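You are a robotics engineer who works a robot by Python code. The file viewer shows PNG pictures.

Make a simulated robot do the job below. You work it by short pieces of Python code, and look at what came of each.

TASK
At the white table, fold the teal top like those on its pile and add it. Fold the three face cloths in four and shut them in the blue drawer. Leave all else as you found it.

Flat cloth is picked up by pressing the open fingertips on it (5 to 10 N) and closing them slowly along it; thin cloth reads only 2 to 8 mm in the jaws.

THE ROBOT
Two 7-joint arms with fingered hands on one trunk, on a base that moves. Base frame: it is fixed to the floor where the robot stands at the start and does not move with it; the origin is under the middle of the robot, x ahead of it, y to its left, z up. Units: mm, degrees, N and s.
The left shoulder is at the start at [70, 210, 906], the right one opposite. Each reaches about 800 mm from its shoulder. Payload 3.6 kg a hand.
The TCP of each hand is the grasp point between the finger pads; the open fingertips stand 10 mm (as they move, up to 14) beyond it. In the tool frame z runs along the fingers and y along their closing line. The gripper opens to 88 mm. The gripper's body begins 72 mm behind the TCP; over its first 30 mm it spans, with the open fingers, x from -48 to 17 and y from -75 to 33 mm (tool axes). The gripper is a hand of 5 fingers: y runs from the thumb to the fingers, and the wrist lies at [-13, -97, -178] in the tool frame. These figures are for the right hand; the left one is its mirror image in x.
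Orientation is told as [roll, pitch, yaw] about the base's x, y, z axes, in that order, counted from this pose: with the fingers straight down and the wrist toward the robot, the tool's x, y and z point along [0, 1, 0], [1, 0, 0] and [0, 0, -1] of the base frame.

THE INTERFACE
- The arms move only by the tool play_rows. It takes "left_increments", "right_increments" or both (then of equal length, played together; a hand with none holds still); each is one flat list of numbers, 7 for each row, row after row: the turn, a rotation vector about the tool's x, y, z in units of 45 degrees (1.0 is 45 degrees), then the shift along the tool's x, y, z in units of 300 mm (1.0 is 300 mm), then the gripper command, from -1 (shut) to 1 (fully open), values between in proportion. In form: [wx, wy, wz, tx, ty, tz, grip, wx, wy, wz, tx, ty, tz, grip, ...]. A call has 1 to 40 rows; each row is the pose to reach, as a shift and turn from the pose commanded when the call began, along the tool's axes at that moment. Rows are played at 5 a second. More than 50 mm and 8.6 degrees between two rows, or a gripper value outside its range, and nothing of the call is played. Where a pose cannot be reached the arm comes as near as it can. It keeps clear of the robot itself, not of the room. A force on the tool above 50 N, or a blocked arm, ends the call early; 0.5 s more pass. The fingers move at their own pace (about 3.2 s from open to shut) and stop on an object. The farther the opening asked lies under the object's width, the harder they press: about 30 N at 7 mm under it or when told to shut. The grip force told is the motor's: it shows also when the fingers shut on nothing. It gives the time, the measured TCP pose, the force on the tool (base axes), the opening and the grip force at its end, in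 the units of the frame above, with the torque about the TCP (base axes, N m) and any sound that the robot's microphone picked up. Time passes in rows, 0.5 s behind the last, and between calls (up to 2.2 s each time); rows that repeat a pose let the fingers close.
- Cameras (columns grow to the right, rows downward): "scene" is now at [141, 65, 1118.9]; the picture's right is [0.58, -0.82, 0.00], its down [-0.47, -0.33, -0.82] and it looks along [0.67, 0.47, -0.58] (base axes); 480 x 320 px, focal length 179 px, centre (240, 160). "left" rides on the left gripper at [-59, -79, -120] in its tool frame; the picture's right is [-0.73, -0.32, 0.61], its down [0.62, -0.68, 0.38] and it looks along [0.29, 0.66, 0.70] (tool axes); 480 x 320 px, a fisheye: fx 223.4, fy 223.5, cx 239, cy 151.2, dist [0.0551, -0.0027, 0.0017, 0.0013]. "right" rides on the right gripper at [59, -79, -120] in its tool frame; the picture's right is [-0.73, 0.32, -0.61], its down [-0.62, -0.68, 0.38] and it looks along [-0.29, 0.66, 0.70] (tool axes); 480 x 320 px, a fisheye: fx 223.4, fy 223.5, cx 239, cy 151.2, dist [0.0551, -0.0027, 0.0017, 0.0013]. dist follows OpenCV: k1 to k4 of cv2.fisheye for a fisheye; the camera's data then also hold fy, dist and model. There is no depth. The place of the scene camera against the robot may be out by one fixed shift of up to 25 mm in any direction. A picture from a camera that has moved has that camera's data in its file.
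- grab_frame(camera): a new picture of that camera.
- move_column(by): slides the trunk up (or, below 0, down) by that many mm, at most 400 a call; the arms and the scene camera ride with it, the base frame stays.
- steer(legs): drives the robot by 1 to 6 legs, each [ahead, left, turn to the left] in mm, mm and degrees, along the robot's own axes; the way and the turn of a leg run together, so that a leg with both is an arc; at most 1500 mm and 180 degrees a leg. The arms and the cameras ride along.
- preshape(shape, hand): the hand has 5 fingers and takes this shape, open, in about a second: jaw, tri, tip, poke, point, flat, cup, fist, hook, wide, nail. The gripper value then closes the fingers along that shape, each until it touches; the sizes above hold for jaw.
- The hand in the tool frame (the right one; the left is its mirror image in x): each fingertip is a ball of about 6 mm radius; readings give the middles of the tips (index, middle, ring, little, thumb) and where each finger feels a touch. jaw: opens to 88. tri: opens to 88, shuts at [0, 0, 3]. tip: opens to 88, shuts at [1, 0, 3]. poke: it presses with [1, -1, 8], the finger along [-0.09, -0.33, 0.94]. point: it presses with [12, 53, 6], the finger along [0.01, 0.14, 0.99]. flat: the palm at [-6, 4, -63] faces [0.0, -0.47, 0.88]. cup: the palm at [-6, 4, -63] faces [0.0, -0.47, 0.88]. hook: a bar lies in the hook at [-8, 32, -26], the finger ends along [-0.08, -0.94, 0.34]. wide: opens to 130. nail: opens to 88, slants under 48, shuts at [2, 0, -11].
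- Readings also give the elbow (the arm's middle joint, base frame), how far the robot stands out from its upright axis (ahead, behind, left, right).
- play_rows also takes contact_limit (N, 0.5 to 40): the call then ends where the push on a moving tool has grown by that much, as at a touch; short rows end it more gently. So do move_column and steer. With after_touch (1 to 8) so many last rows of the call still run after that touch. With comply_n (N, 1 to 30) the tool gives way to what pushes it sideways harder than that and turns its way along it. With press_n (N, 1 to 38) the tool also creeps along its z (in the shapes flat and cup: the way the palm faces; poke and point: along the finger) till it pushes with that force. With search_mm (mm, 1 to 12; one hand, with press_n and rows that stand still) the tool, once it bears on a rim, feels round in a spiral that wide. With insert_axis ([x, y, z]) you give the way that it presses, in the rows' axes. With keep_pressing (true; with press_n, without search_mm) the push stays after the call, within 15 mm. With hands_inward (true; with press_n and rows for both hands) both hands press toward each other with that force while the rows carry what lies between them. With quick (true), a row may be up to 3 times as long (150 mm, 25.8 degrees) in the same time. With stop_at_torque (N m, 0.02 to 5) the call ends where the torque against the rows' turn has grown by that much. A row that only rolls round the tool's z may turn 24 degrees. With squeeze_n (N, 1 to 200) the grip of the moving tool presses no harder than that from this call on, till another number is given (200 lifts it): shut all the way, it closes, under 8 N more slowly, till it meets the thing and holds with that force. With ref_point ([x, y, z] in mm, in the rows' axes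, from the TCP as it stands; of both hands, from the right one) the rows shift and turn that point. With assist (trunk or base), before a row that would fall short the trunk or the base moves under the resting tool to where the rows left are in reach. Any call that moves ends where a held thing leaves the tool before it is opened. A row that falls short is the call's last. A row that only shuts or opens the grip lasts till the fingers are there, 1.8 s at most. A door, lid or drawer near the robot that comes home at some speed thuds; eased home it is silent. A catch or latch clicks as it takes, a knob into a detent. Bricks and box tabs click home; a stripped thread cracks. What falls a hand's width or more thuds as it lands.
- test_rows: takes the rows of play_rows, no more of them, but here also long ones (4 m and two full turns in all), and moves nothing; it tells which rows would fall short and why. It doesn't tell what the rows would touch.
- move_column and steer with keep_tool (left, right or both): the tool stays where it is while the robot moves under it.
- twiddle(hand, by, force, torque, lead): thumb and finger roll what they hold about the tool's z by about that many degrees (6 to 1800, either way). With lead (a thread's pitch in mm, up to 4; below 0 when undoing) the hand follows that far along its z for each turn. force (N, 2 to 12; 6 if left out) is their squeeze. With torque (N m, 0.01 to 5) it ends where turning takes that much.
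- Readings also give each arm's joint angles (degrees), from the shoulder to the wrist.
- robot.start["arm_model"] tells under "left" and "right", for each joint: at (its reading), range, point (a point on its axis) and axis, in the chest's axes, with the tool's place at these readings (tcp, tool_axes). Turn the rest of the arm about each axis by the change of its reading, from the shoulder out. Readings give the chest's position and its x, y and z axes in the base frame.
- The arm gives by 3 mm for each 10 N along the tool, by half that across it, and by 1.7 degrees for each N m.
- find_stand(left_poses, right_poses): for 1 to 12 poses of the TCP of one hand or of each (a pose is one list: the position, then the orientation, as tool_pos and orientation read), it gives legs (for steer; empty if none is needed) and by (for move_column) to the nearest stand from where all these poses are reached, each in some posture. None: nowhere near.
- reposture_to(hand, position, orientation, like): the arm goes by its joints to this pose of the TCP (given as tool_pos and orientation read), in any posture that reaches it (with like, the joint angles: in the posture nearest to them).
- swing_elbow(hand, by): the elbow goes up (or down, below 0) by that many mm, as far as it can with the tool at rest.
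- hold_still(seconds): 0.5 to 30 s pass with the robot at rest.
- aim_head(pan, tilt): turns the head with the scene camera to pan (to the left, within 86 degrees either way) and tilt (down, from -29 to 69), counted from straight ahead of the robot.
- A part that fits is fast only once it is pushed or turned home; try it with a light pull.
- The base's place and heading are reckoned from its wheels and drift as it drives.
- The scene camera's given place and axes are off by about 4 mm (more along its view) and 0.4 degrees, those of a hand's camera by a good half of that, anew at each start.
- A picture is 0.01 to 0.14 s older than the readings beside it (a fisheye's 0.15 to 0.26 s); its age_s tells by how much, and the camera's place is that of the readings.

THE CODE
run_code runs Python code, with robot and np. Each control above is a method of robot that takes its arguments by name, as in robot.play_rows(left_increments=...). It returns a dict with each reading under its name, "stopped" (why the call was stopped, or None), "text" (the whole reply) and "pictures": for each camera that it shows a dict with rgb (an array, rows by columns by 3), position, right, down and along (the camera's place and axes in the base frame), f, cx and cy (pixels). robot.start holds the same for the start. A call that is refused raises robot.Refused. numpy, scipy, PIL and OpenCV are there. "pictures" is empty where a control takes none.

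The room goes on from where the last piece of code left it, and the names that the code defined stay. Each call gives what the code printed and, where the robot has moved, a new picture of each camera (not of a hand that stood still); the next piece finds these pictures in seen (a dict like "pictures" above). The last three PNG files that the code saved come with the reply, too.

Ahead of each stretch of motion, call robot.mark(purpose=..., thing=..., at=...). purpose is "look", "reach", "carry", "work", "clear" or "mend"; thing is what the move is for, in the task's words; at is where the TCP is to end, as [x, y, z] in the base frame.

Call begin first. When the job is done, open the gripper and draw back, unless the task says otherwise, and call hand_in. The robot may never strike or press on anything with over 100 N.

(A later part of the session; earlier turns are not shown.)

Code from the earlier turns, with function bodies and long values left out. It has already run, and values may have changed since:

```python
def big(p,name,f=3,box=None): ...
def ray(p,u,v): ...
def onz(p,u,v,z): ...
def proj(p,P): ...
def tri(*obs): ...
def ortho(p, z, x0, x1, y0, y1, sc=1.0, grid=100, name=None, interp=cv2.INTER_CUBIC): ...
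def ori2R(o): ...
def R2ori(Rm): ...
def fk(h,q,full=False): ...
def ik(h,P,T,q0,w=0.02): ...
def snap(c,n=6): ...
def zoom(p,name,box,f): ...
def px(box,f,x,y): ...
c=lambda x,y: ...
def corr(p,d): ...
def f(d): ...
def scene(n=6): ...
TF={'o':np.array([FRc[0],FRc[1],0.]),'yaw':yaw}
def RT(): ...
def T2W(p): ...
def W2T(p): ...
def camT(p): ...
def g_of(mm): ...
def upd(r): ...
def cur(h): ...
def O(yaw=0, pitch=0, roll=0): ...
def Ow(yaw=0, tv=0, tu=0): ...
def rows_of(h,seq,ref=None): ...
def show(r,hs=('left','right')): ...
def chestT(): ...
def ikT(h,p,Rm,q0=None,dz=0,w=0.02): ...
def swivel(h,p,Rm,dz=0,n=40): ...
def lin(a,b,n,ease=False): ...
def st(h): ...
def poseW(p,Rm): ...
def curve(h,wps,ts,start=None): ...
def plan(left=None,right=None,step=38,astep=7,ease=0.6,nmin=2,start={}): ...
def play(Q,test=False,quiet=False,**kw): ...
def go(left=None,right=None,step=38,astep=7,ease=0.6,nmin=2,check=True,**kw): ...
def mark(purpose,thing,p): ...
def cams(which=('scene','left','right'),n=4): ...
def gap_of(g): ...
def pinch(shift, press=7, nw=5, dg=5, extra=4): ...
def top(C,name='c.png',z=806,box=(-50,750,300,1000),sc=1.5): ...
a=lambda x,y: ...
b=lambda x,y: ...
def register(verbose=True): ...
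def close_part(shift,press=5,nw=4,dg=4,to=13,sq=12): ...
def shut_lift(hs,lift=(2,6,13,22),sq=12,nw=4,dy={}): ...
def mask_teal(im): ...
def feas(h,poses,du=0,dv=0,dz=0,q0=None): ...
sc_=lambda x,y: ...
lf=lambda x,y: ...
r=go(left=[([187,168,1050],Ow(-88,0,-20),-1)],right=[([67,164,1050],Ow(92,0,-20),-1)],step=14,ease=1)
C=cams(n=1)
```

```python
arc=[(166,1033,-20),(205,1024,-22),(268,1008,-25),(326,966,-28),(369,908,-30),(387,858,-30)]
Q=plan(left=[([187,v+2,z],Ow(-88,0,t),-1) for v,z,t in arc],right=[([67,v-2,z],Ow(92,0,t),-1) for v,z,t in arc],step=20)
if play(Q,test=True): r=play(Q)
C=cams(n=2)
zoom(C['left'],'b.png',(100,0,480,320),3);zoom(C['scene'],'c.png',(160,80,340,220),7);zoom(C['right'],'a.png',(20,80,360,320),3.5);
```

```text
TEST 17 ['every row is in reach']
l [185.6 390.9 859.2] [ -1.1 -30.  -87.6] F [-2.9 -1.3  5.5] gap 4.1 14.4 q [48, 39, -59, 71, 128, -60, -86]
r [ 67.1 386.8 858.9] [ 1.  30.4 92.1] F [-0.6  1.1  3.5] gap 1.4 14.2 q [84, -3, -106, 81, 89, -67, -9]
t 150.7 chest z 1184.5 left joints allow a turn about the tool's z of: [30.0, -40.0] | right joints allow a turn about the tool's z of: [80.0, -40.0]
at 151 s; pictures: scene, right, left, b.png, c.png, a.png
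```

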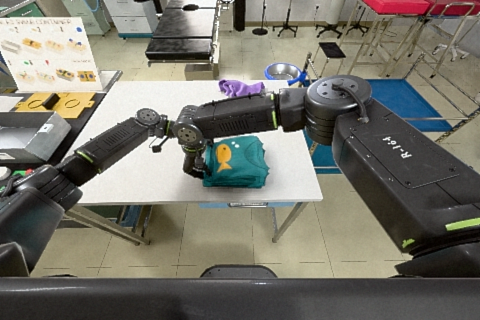

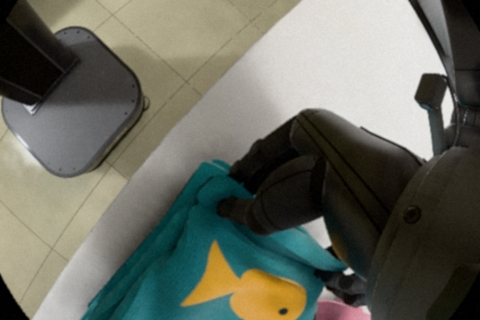

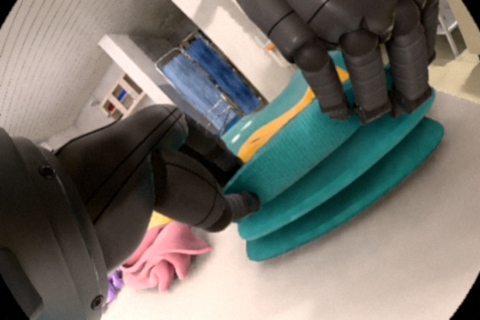

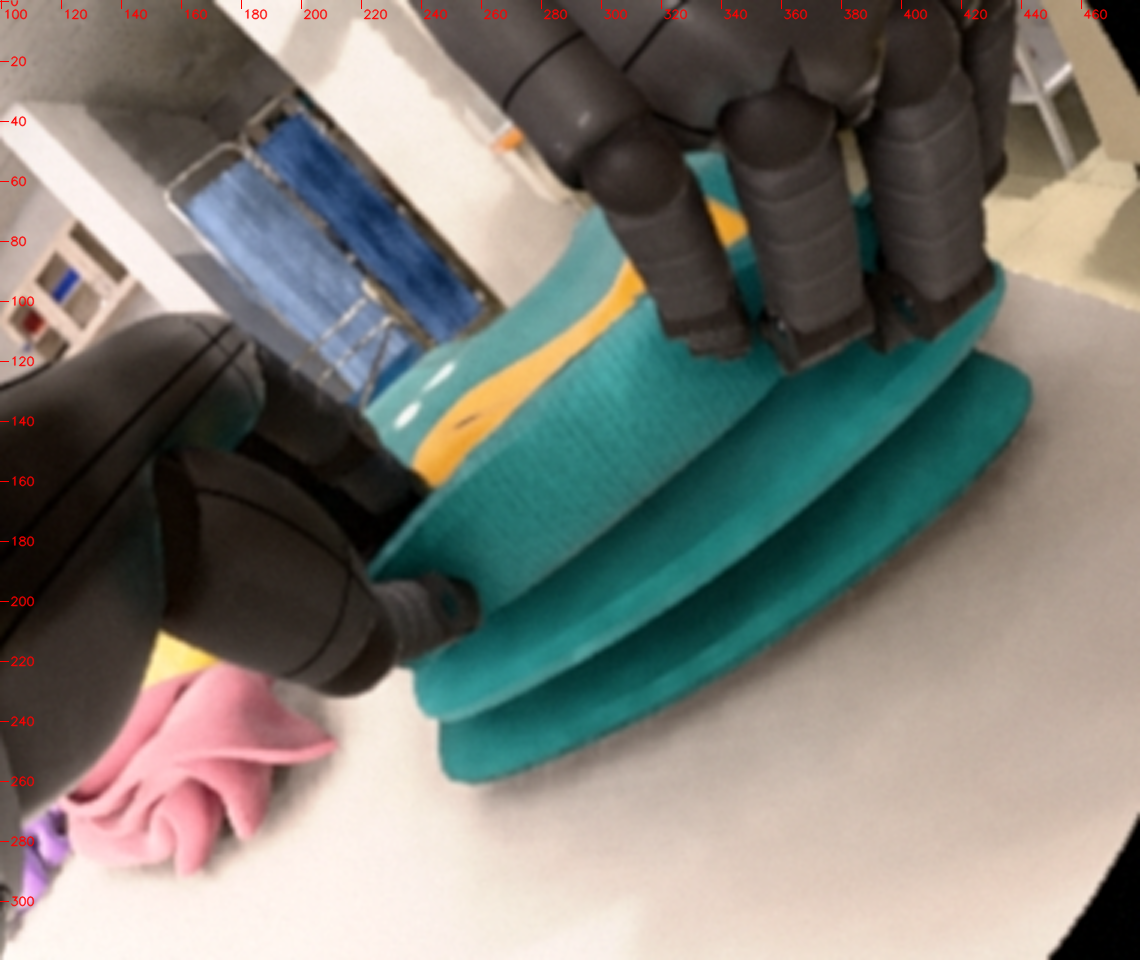

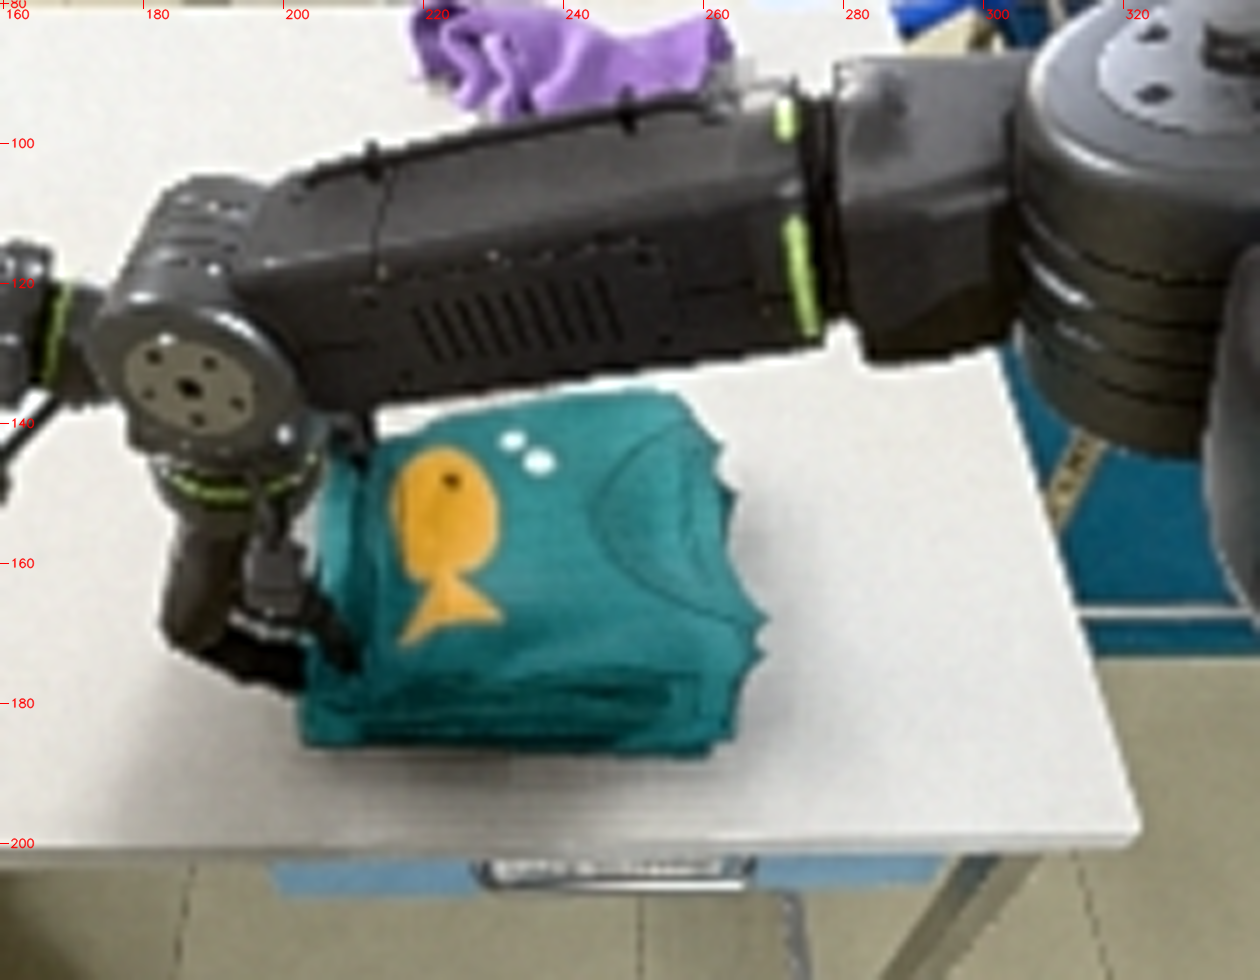

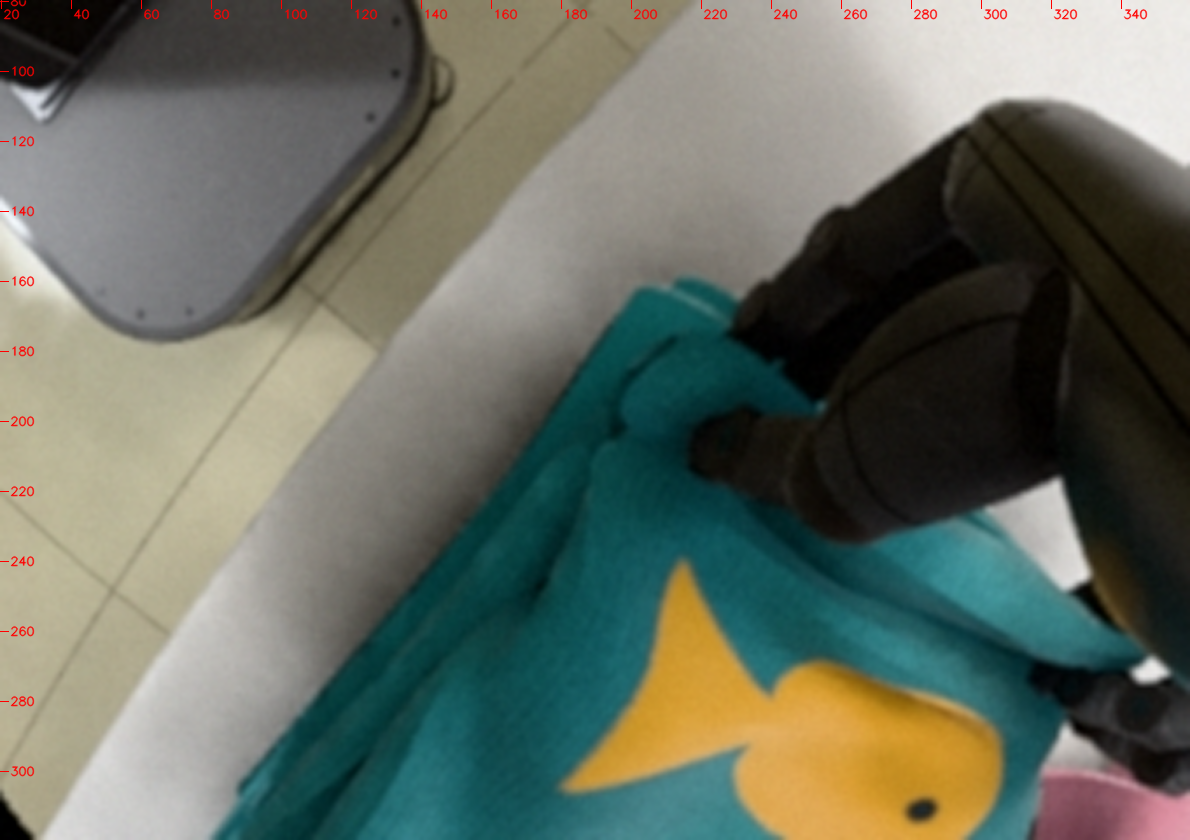

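```python
mark('clear','teal top',[186,450,960])
pl,Rl=cur('left');pr,Rr=cur('right')
prof=[(2,1,30,14),(6,3,30,21),(11,6,29,28),(17,10,27,34),(24,17,24,40),(32,30,20,44),(42,50,14,48),(52,75,7,50),(60,100,0,50)]
Q={'left':[(pl+[0,dv,dz],Ow(-88,0,-t),g_of(g)) for dv,dz,t,g in prof],'right':[(pr+[0,dv,dz],Ow(92,0,-t),g_of(g)) for dv,dz,t,g in prof]}
if play(Q,test=True): r=play(Q)
C=cams(n=4)
zoom(C['left'],'b.png',(100,0,480,320),3);zoom(C['scene'],'c.png',(160,80,340,220),7);zoom(C['right'],'a.png',(20,80,360,320),3.5);
```

```text
TEST 9 ['every row is in reach']
l [186.4 448.9 958.1] [ -0.3  -0.2 -87.9] F [ 0.7  1.2 -0.6] gap 48.4 0.1 q [70, 47, -69, 87, 105, -72, -53]
r [ 67.7 443.8 957. ] [-0.2  0.2 92. ] F [ 0.3  0.1 -0.3] gap 48.4 0.1 q [78, 8, -85, 93, 84, -58, -11]
t 154.0 chest z 1184.8 left joints allow a turn about the tool's z of: [40.0, -70.0] | right joints allow a turn about the tool's z of: [110.0, -60.0]
at 154 s; pictures: scene, right, left, b.png, c.png, a.png
```

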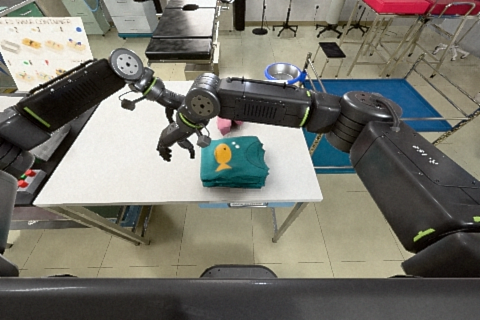

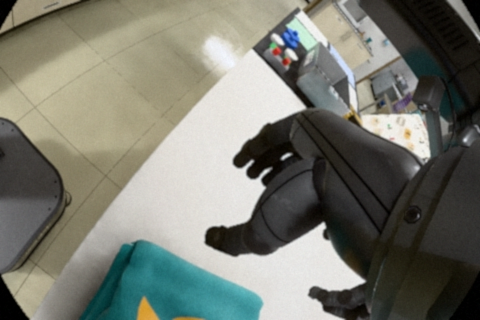

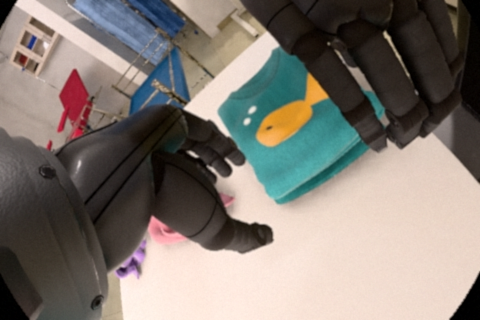

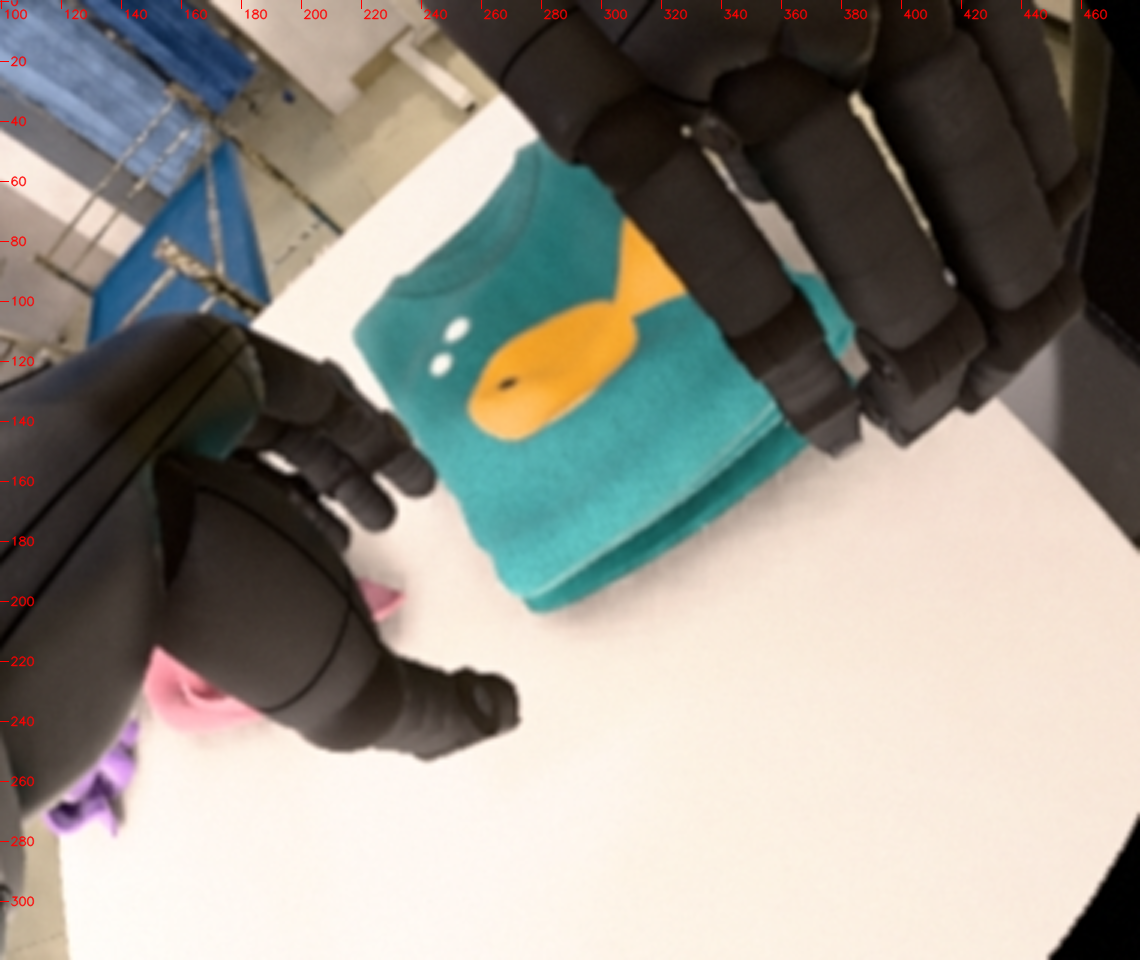

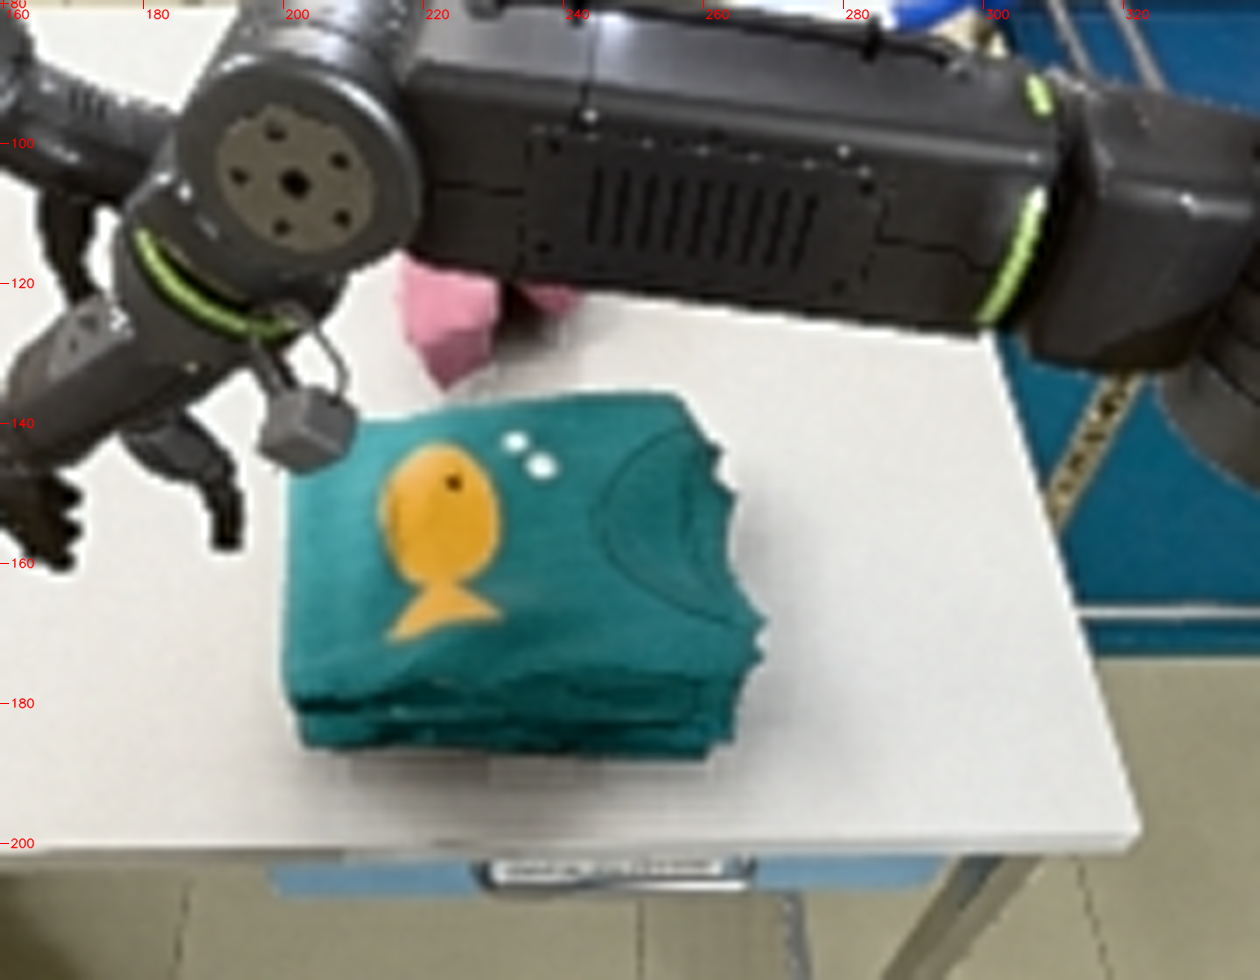

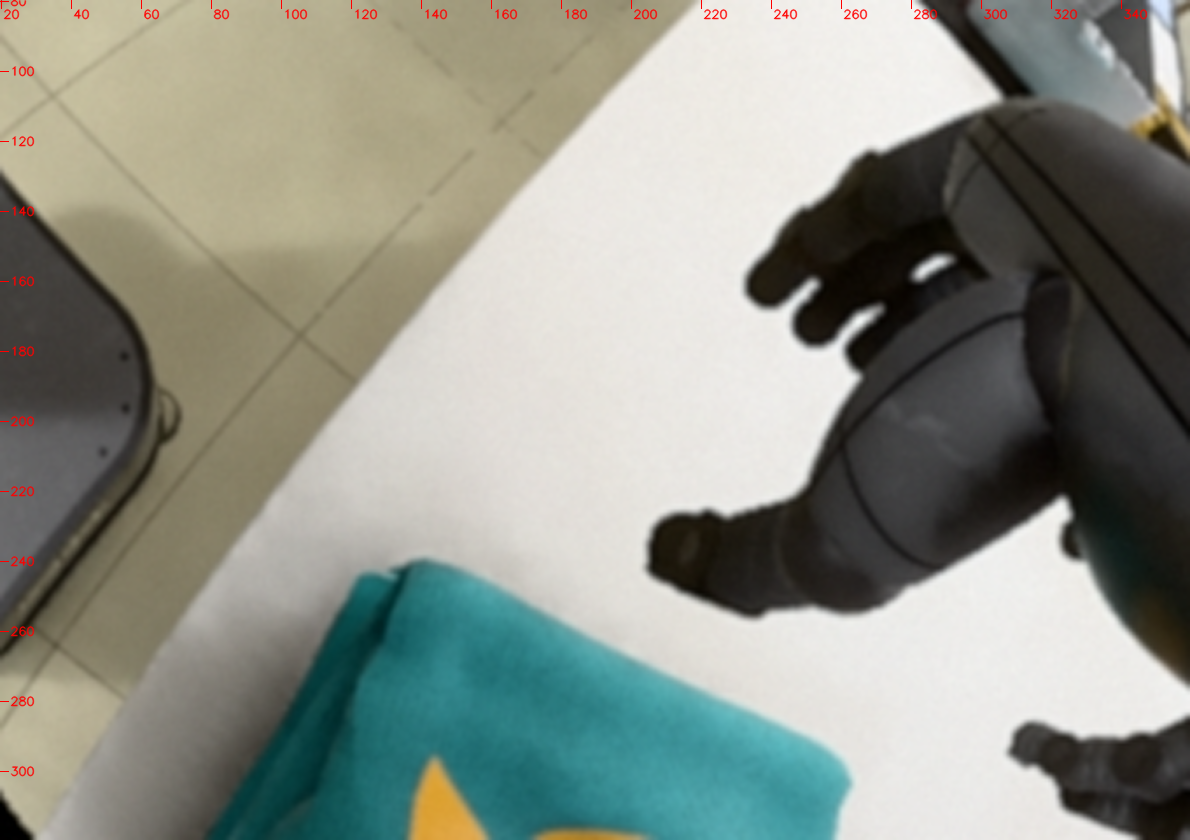

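```python
mark('reach','pink face cloth',[350,712,958])
c0,_=chestT();print(c0)
r=upd(robot.steer(legs=[[160,266,0]]));show(r)
def reg():
    x=register();TF['o']=T2W([x[0],x[1],0]);TF['yaw']+=np.degrees(x[2]);print('chest',chestT()[0])
reg()
C=cams(n=8)
zoom(C['scene'],'c.png',(250,80,400,190),9);zoom(C['left'],'a.png',(130,0,330,160),6)
```

```text
[-347.1  296.4 1184.8]
l [349.8 707.  958.5] [ -0.3  -0.2 -88.1] F [ 0.5  0.  -0.4] gap 48.4 0.0 q [70, 47, -69, 87, 105, -72, -53]
r [230.7 702.3 957.6] [-0.2  0.  91.8] F [-0.1  0.1 -0.5] gap 48.4 0.0 q [78, 8, -84, 94, 84, -58, -11]
t 156.8 chest z 1184.8 
{'front': (35, np.float64(-1.0)), 'back': (0, None), 'left': (40, np.float64(1.4)), 'right': (0, None)}
shift [0.3 1.9] -0.1
chest [-185.9  554.6 1184.8]
at 157 s; pictures: scene, right, left, c.png, a.png
```

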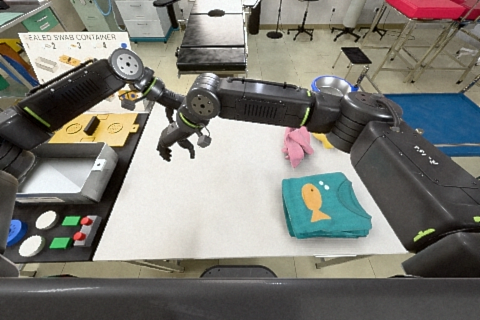

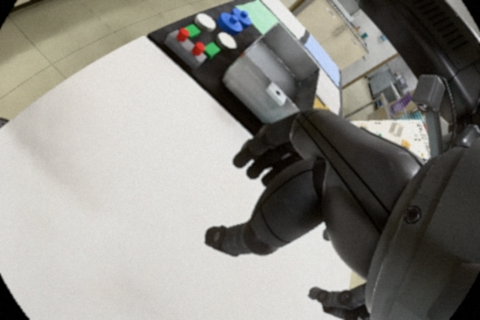

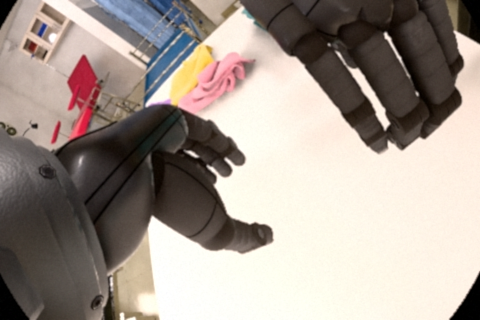

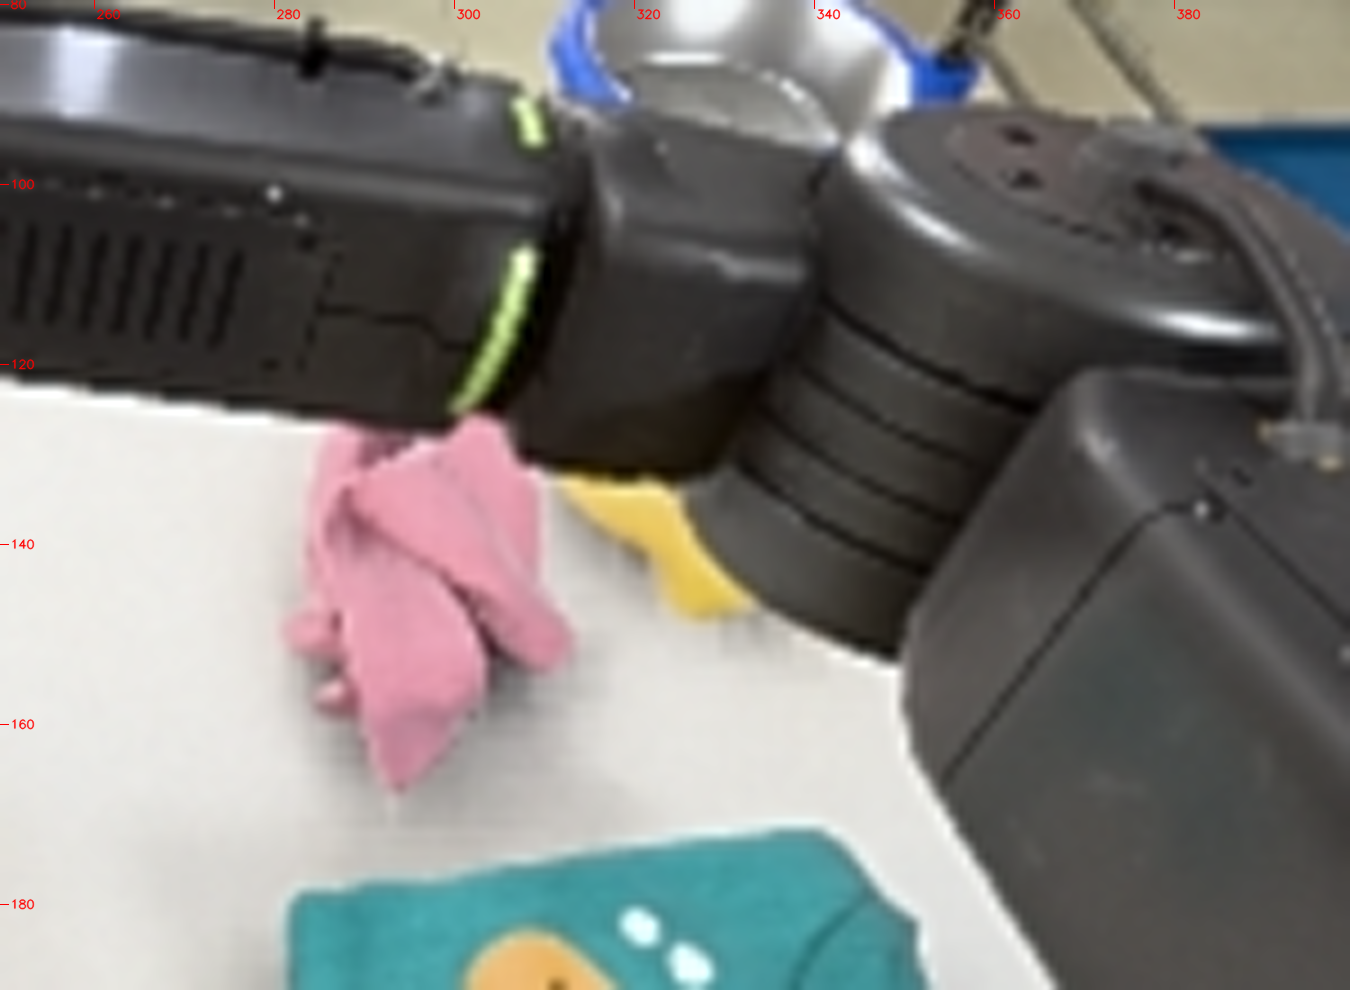

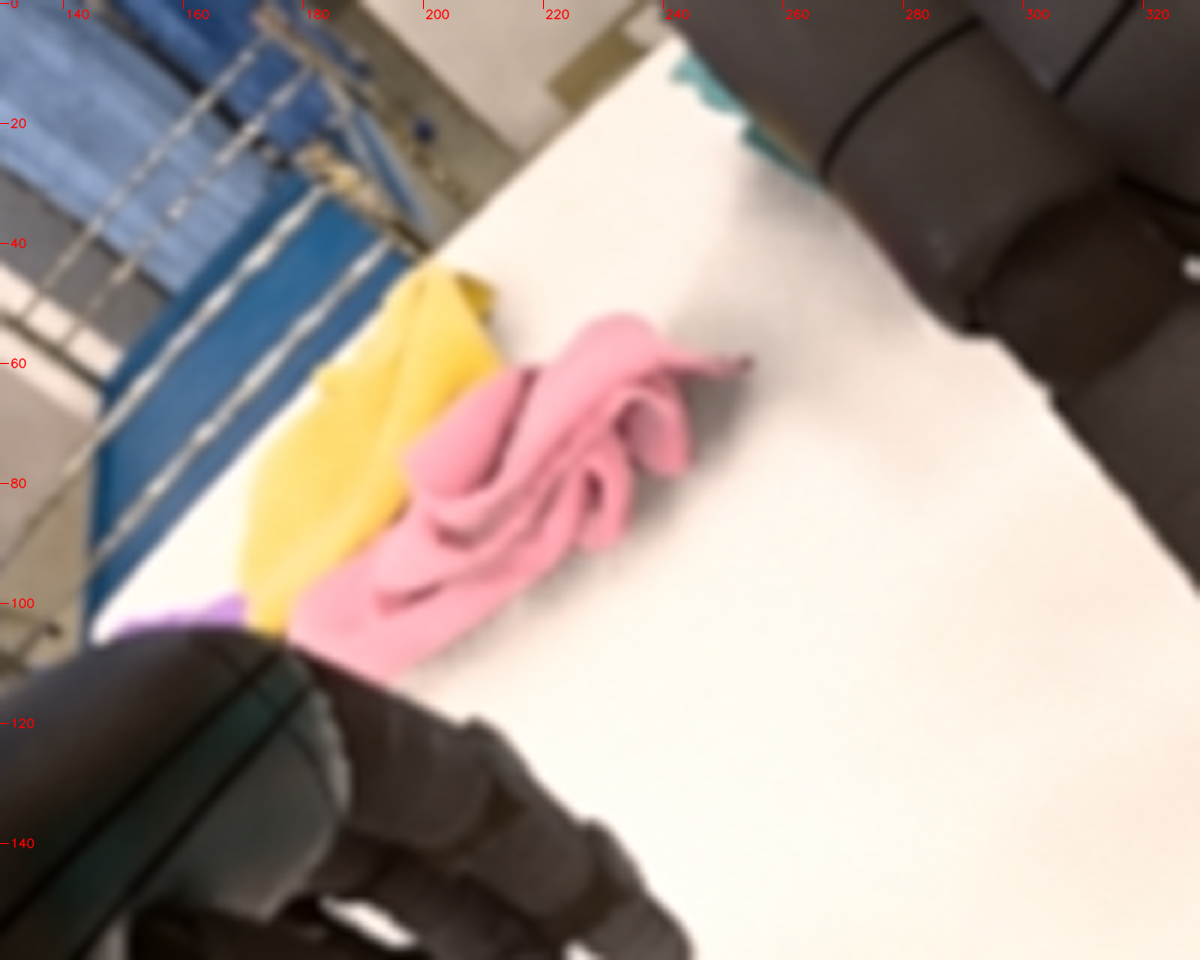

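```python
print(tri((C['scene'],*px((250,80),9,398,793)),(C['left'],*px((130,0),6,752,362))))
mark('reach','pink face cloth',[295,345,935])
r=go(left=[([420,560,950],O(-70),g_of(36))],right=[([295,345,935],O(15),g_of(36))])
Cp=C;C=cams(n=6)
zoom(C['scene'],'c.png',(250,80,400,190),9);zoom(C['left'],'a.png',(130,0,400,200),5);zoom(C['right'],'b.png',(100,60,340,300),5)
```

```text
(array([286. , 336. , 803.1]), [0.0, 0.0])
TEST 13 ['every row is in reach']
l [420.8 561.1 949.5] [  0.2   0.  -70. ] F [0.7 0.3 0.3] gap 36.5 0.1 q [75, 23, -75, 70, 90, -60, -28]
r [295.9 345.7 934.9] [-0.1  0.1 14.8] F [-0.1  0.4 -0.2] gap 35.6 0.1 q [70, 63, -80, 123, 50, -62, 51]
t 160.9 chest z 1184.9 left joints allow a turn about the tool's z of: [30.0, -140.0] | right joints allow a turn about the tool's z of: [120.0, -130.0]
at 161 s; pictures: scene, right, left, c.png, a.png, b.png
```

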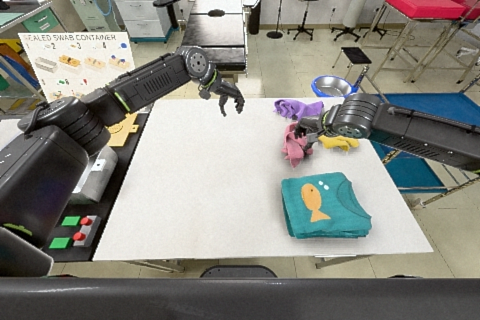

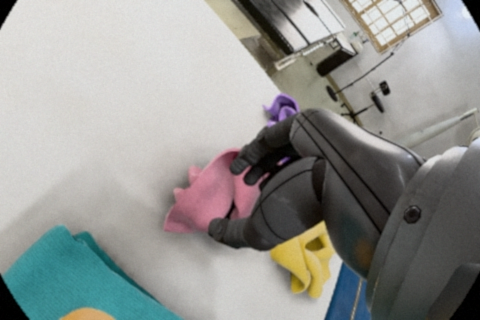

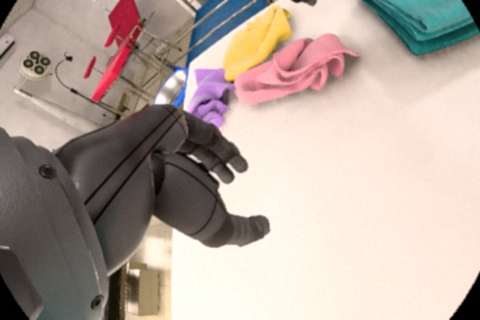

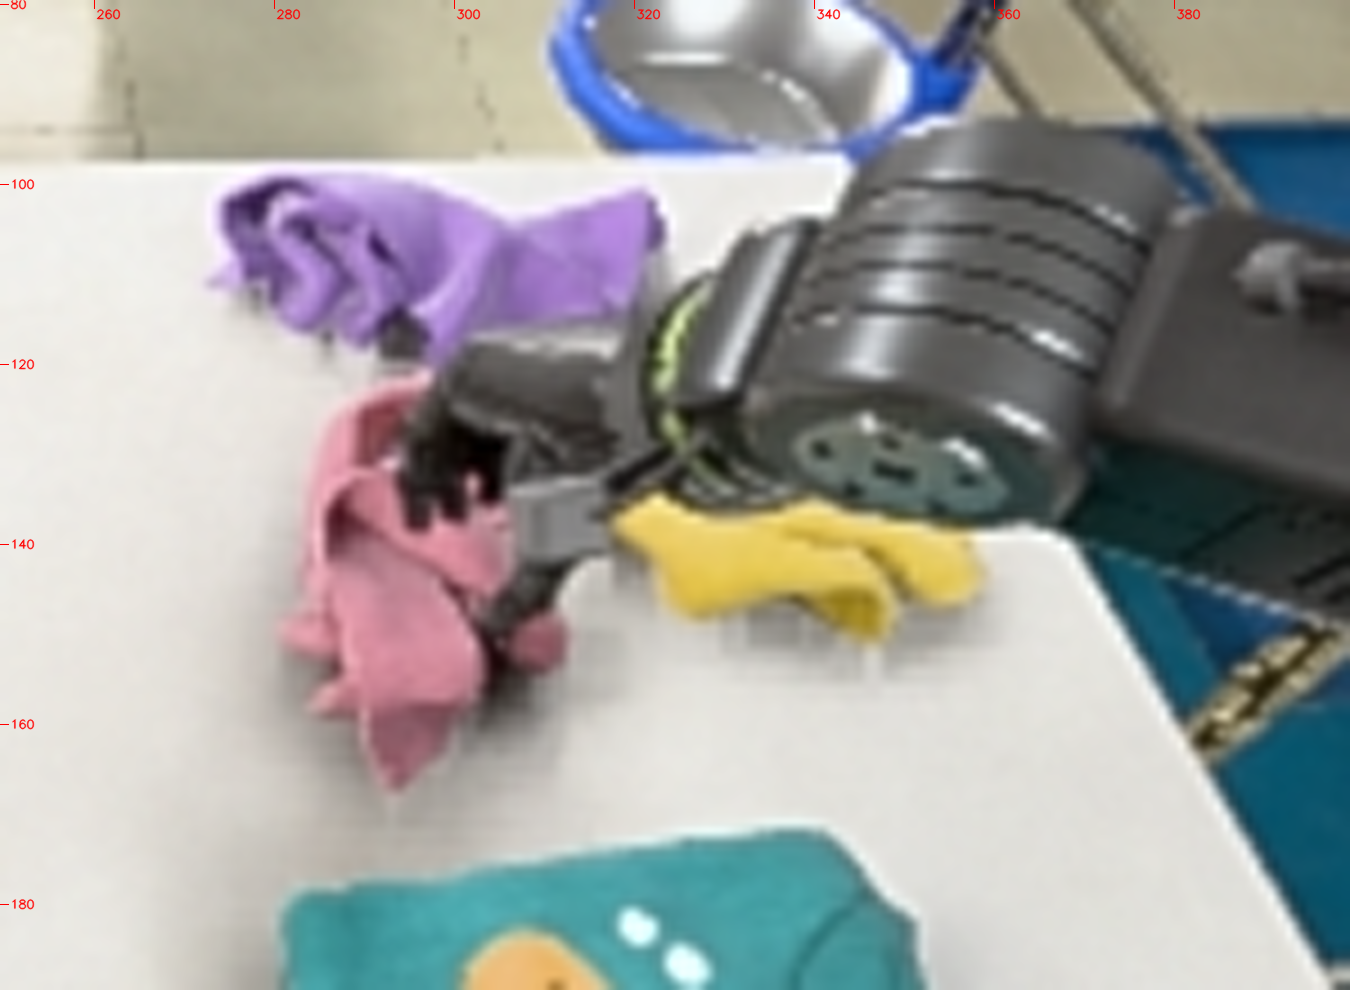

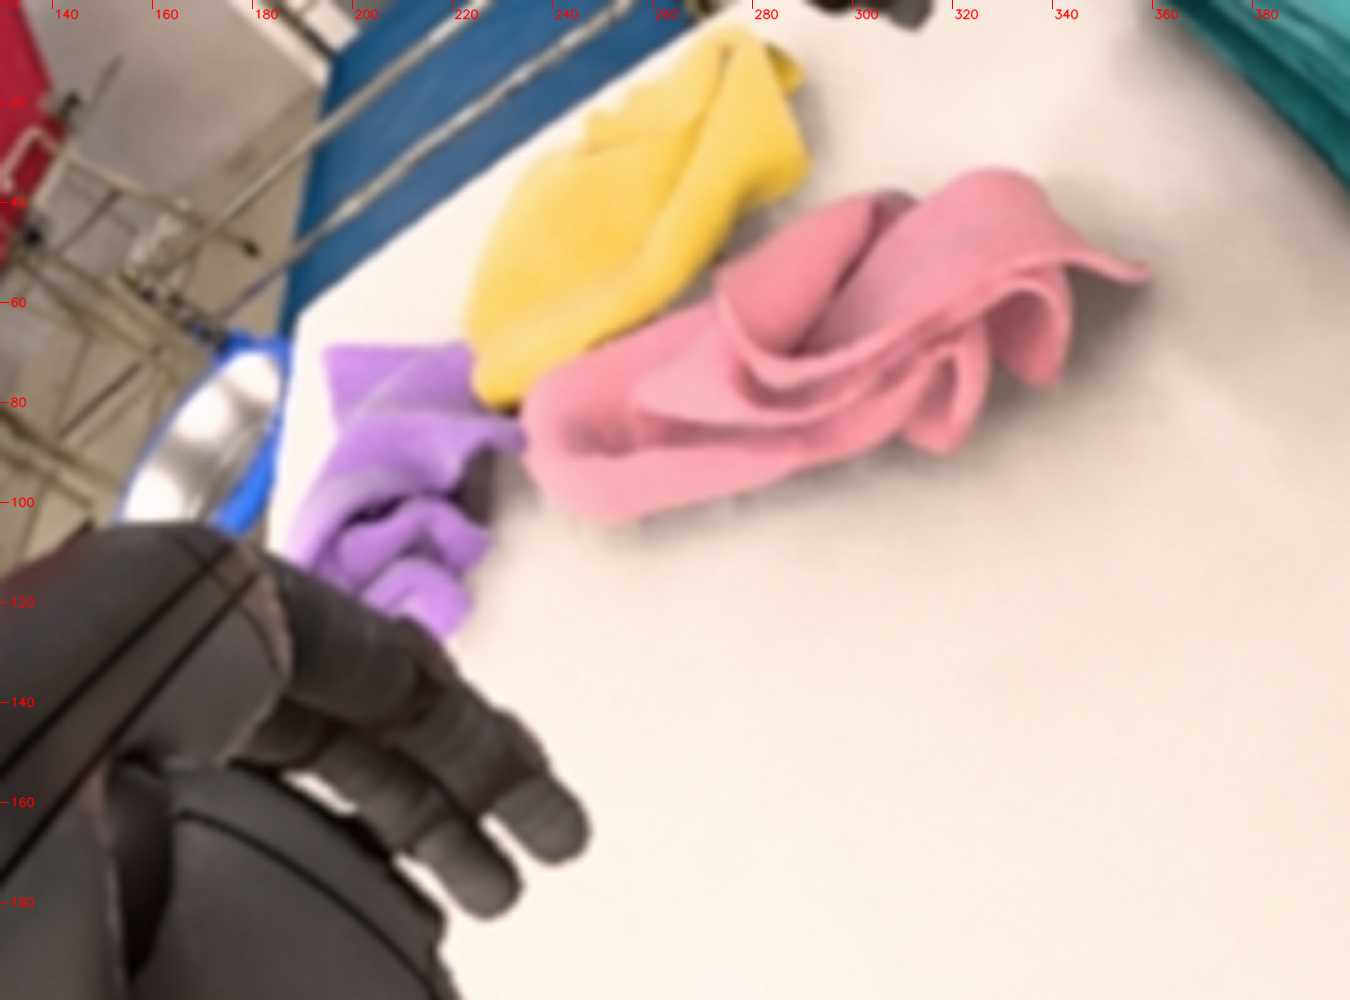

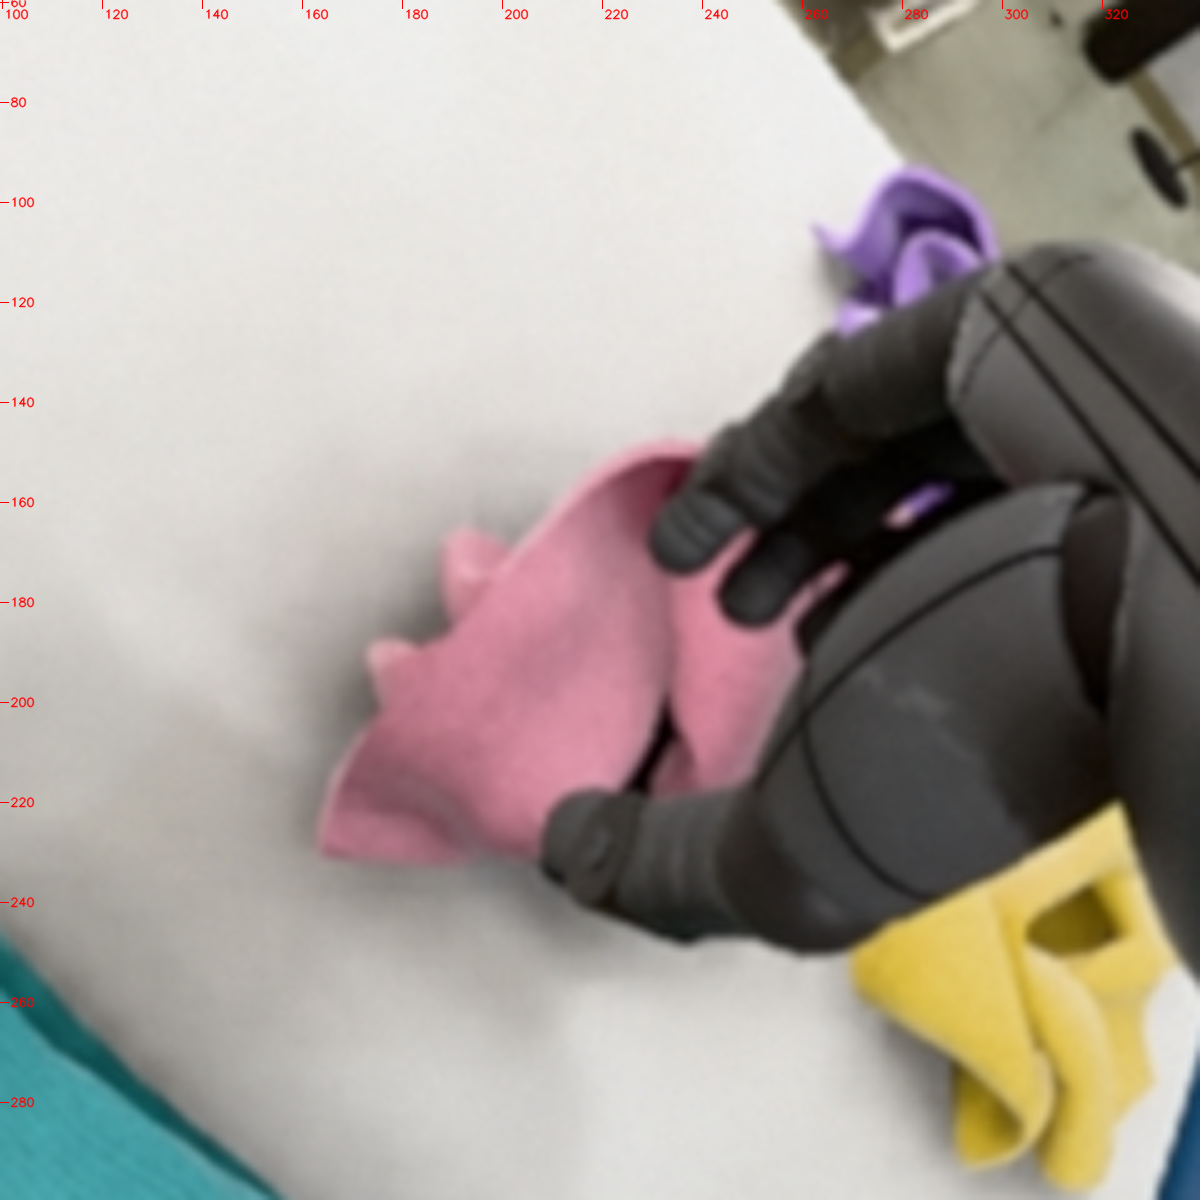

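```python
sc_=lambda x,y:px((250,80),9,x,y); lf=lambda x,y:px((130,0),5,x,y); rt=lambda x,y:px((100,60),5,x,y)
print('tip',tri((C['scene'],*sc_(398,791)),(C['left'],*lf(1148,272)),(C['right'],*rt(320,853))))
def curve3(pa,A,pb,B):
    # points A in picture pa, matched by nearest epipolar crossing on the polyline B in picture pb
    B=np.array(B,float);t=np.linspace(0,len(B)-1,40*len(B));Bd=np.c_[np.interp(t,range(len(B)),B[:,0]),np.interp(t,range(len(B)),B[:,1])]
    out=[]
    for a_ in A:
        res=[tri((pa,*a_),(pb,*b_)) for b_ in Bd[::2]];e=[x[1][0] for x in res];k=int(np.argmin(e));out.append((res[k][0],e[k]))
    return out
for x in curve3(C['right'],[rt(335,775),rt(375,712),rt(450,635),rt(520,550)],C['left'],[lf(1148,272),lf(1110,270),lf(1075,255),lf(1030,265),lf(960,300),lf(880,345),lf(790,380)]): print('L edge',x)
for x in curve3(C['right'],[rt(400,863),rt(465,863),rt(535,855)],C['left'],[lf(1148,272),lf(1100,245),lf(1060,220),lf(1030,180),lf(990,168)]): print('R edge',x)
```

```text
tip (array([286.1, 336.7, 802.7]), [2.2, 1.4, 0.9])
L edge (array([295.4, 350.4, 819.3]), 0.1)
L edge (array([305.4, 356.2, 835.4]), 0.1)
L edge (array([326.9, 358.1, 844.2]), 0.0)
L edge (array([353.6, 361.7, 847. ]), 0.0)
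R edge (array([296.1, 324.2, 811. ]), 0.1)
R edge (array([303.5, 315.7, 822. ]), 0.0)
R edge (array([310. , 309.7, 838.5]), 0.0)
at 161 s; pictures: none, as the robot has not moved
```

```python
mark('reach','pink face cloth',[296,337,813])
Rg=O(0,-8)
r=go(right=[([294,338,865],O(3,-6),g_of(24)),([296,337,814],Rg,g_of(24))],step=22,check=False)
prof=[(1,-1,24),(3,-2,19),(5,-3,14),(6,-3,13)]
r=play({'right':[(np.array([296+du,337,814+dz]),Rg,g_of(g)) for du,dz,g in prof]},squeeze_n=12)
C=cams(('left','right'))
zoom(C['left'],'a.png',(270,0,410,110),8);zoom(C['right'],'b.png',(140,100,320,280),5)
```

```text
r [295.6 337.7 817.4] [ 0.2 -8.5  0.1] F [-0.4  0.7  9.3] gap 23.8 0.1 q [51, 58, -85, 117, 12, -59, 80]
t 162.7 chest z 1184.8 right joints allow a turn about the tool's z of: [20.0, -50.0]
STOPPED: stopped in row 4 (right hand): the held thing left the tool; the commanded pose is now the measured one
r [303.8 338.  817.8] [ 0.1 -8.8  0. ] F [-2.1 -0.2  9. ] gap 12.1 0.1 q [51, 57, -84, 116, 12, -59, 80]
t 164.5 chest z 1184.4 right joints allow a turn about the tool's z of: [30.0, -50.0] | stopped in row 4 (right hand): the held thing left the tool; the commanded pose is now the measured one
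at 165 s; pictures: scene, right, a.png, b.png
```

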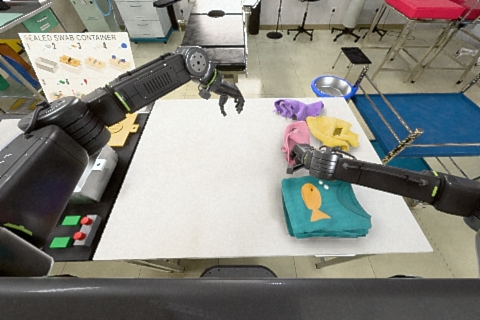

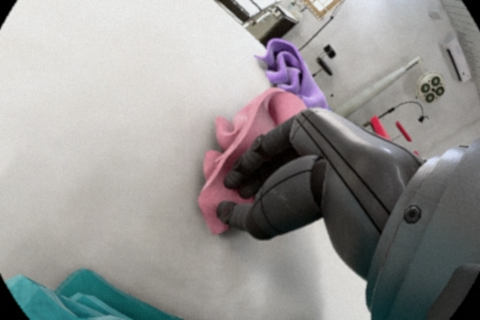

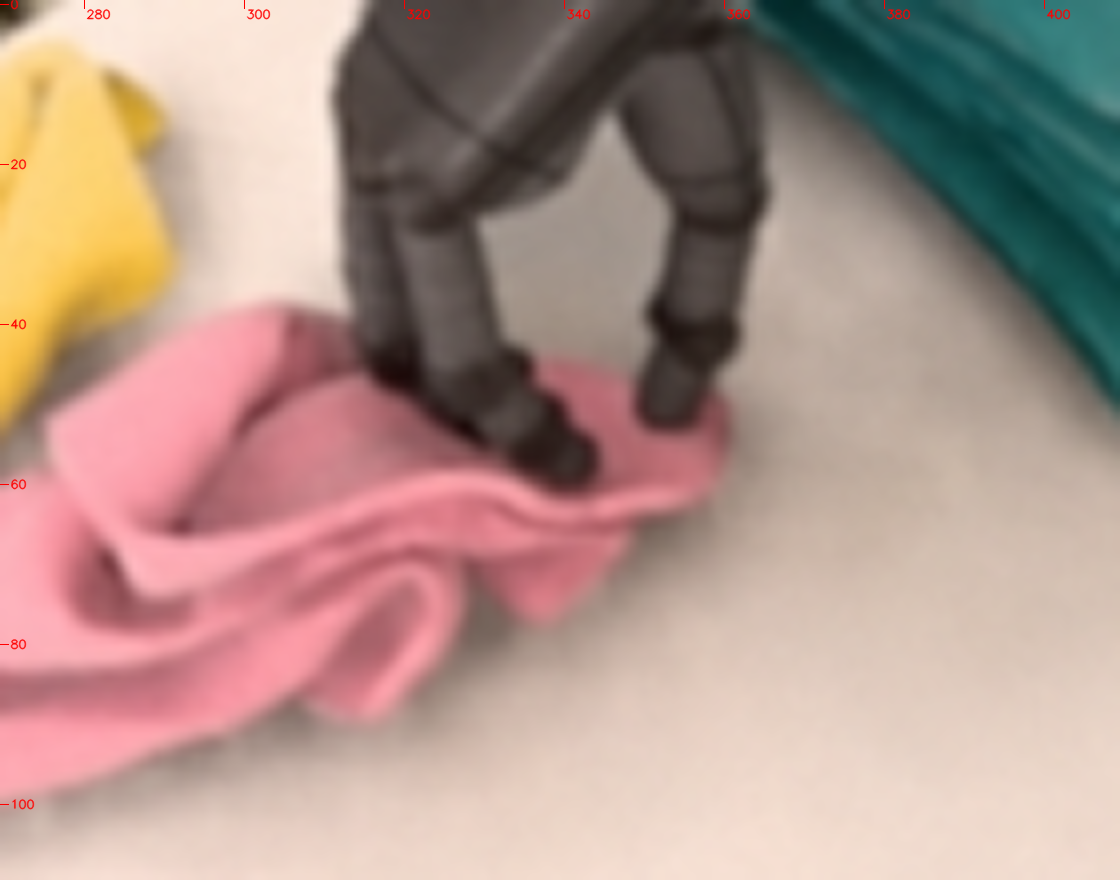

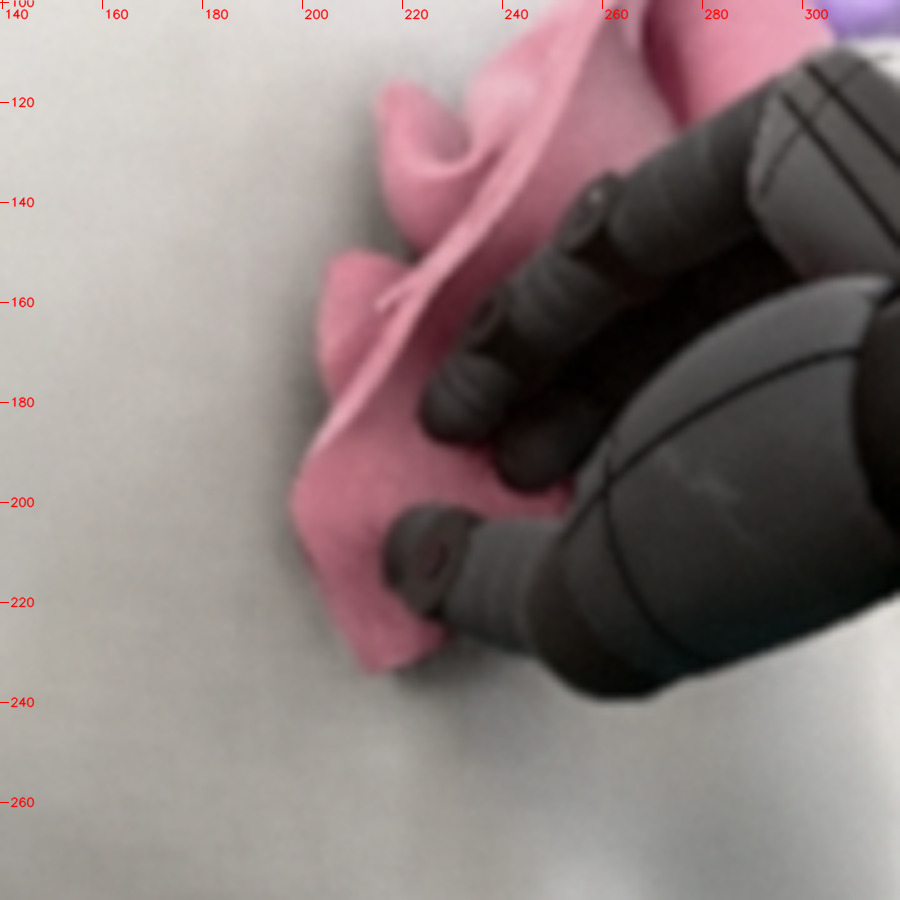

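```python
mark('mend','pink face cloth',[285,340,835])
r=go(right=[([300,339,829],O(0,-8),g_of(20)),([284,341,836],O(0,-8),g_of(28))],step=10,check=False)
C=cams(('left','right'))
zoom(C['left'],'a.png',(270,0,410,110),8);zoom(C['right'],'b.png',(140,100,320,280),5)
```

```text
r [284.6 340.2 832.9] [ 0.2 -7.7  0. ] F [-0.4  0.1 -0.2] gap 27.7 0.1 q [52, 60, -84, 122, 14, -62, 80]
t 165.9 chest z 1184.6 right joints allow a turn about the tool's z of: [20.0, -50.0]
at 166 s; pictures: scene, right, a.png, b.png
```

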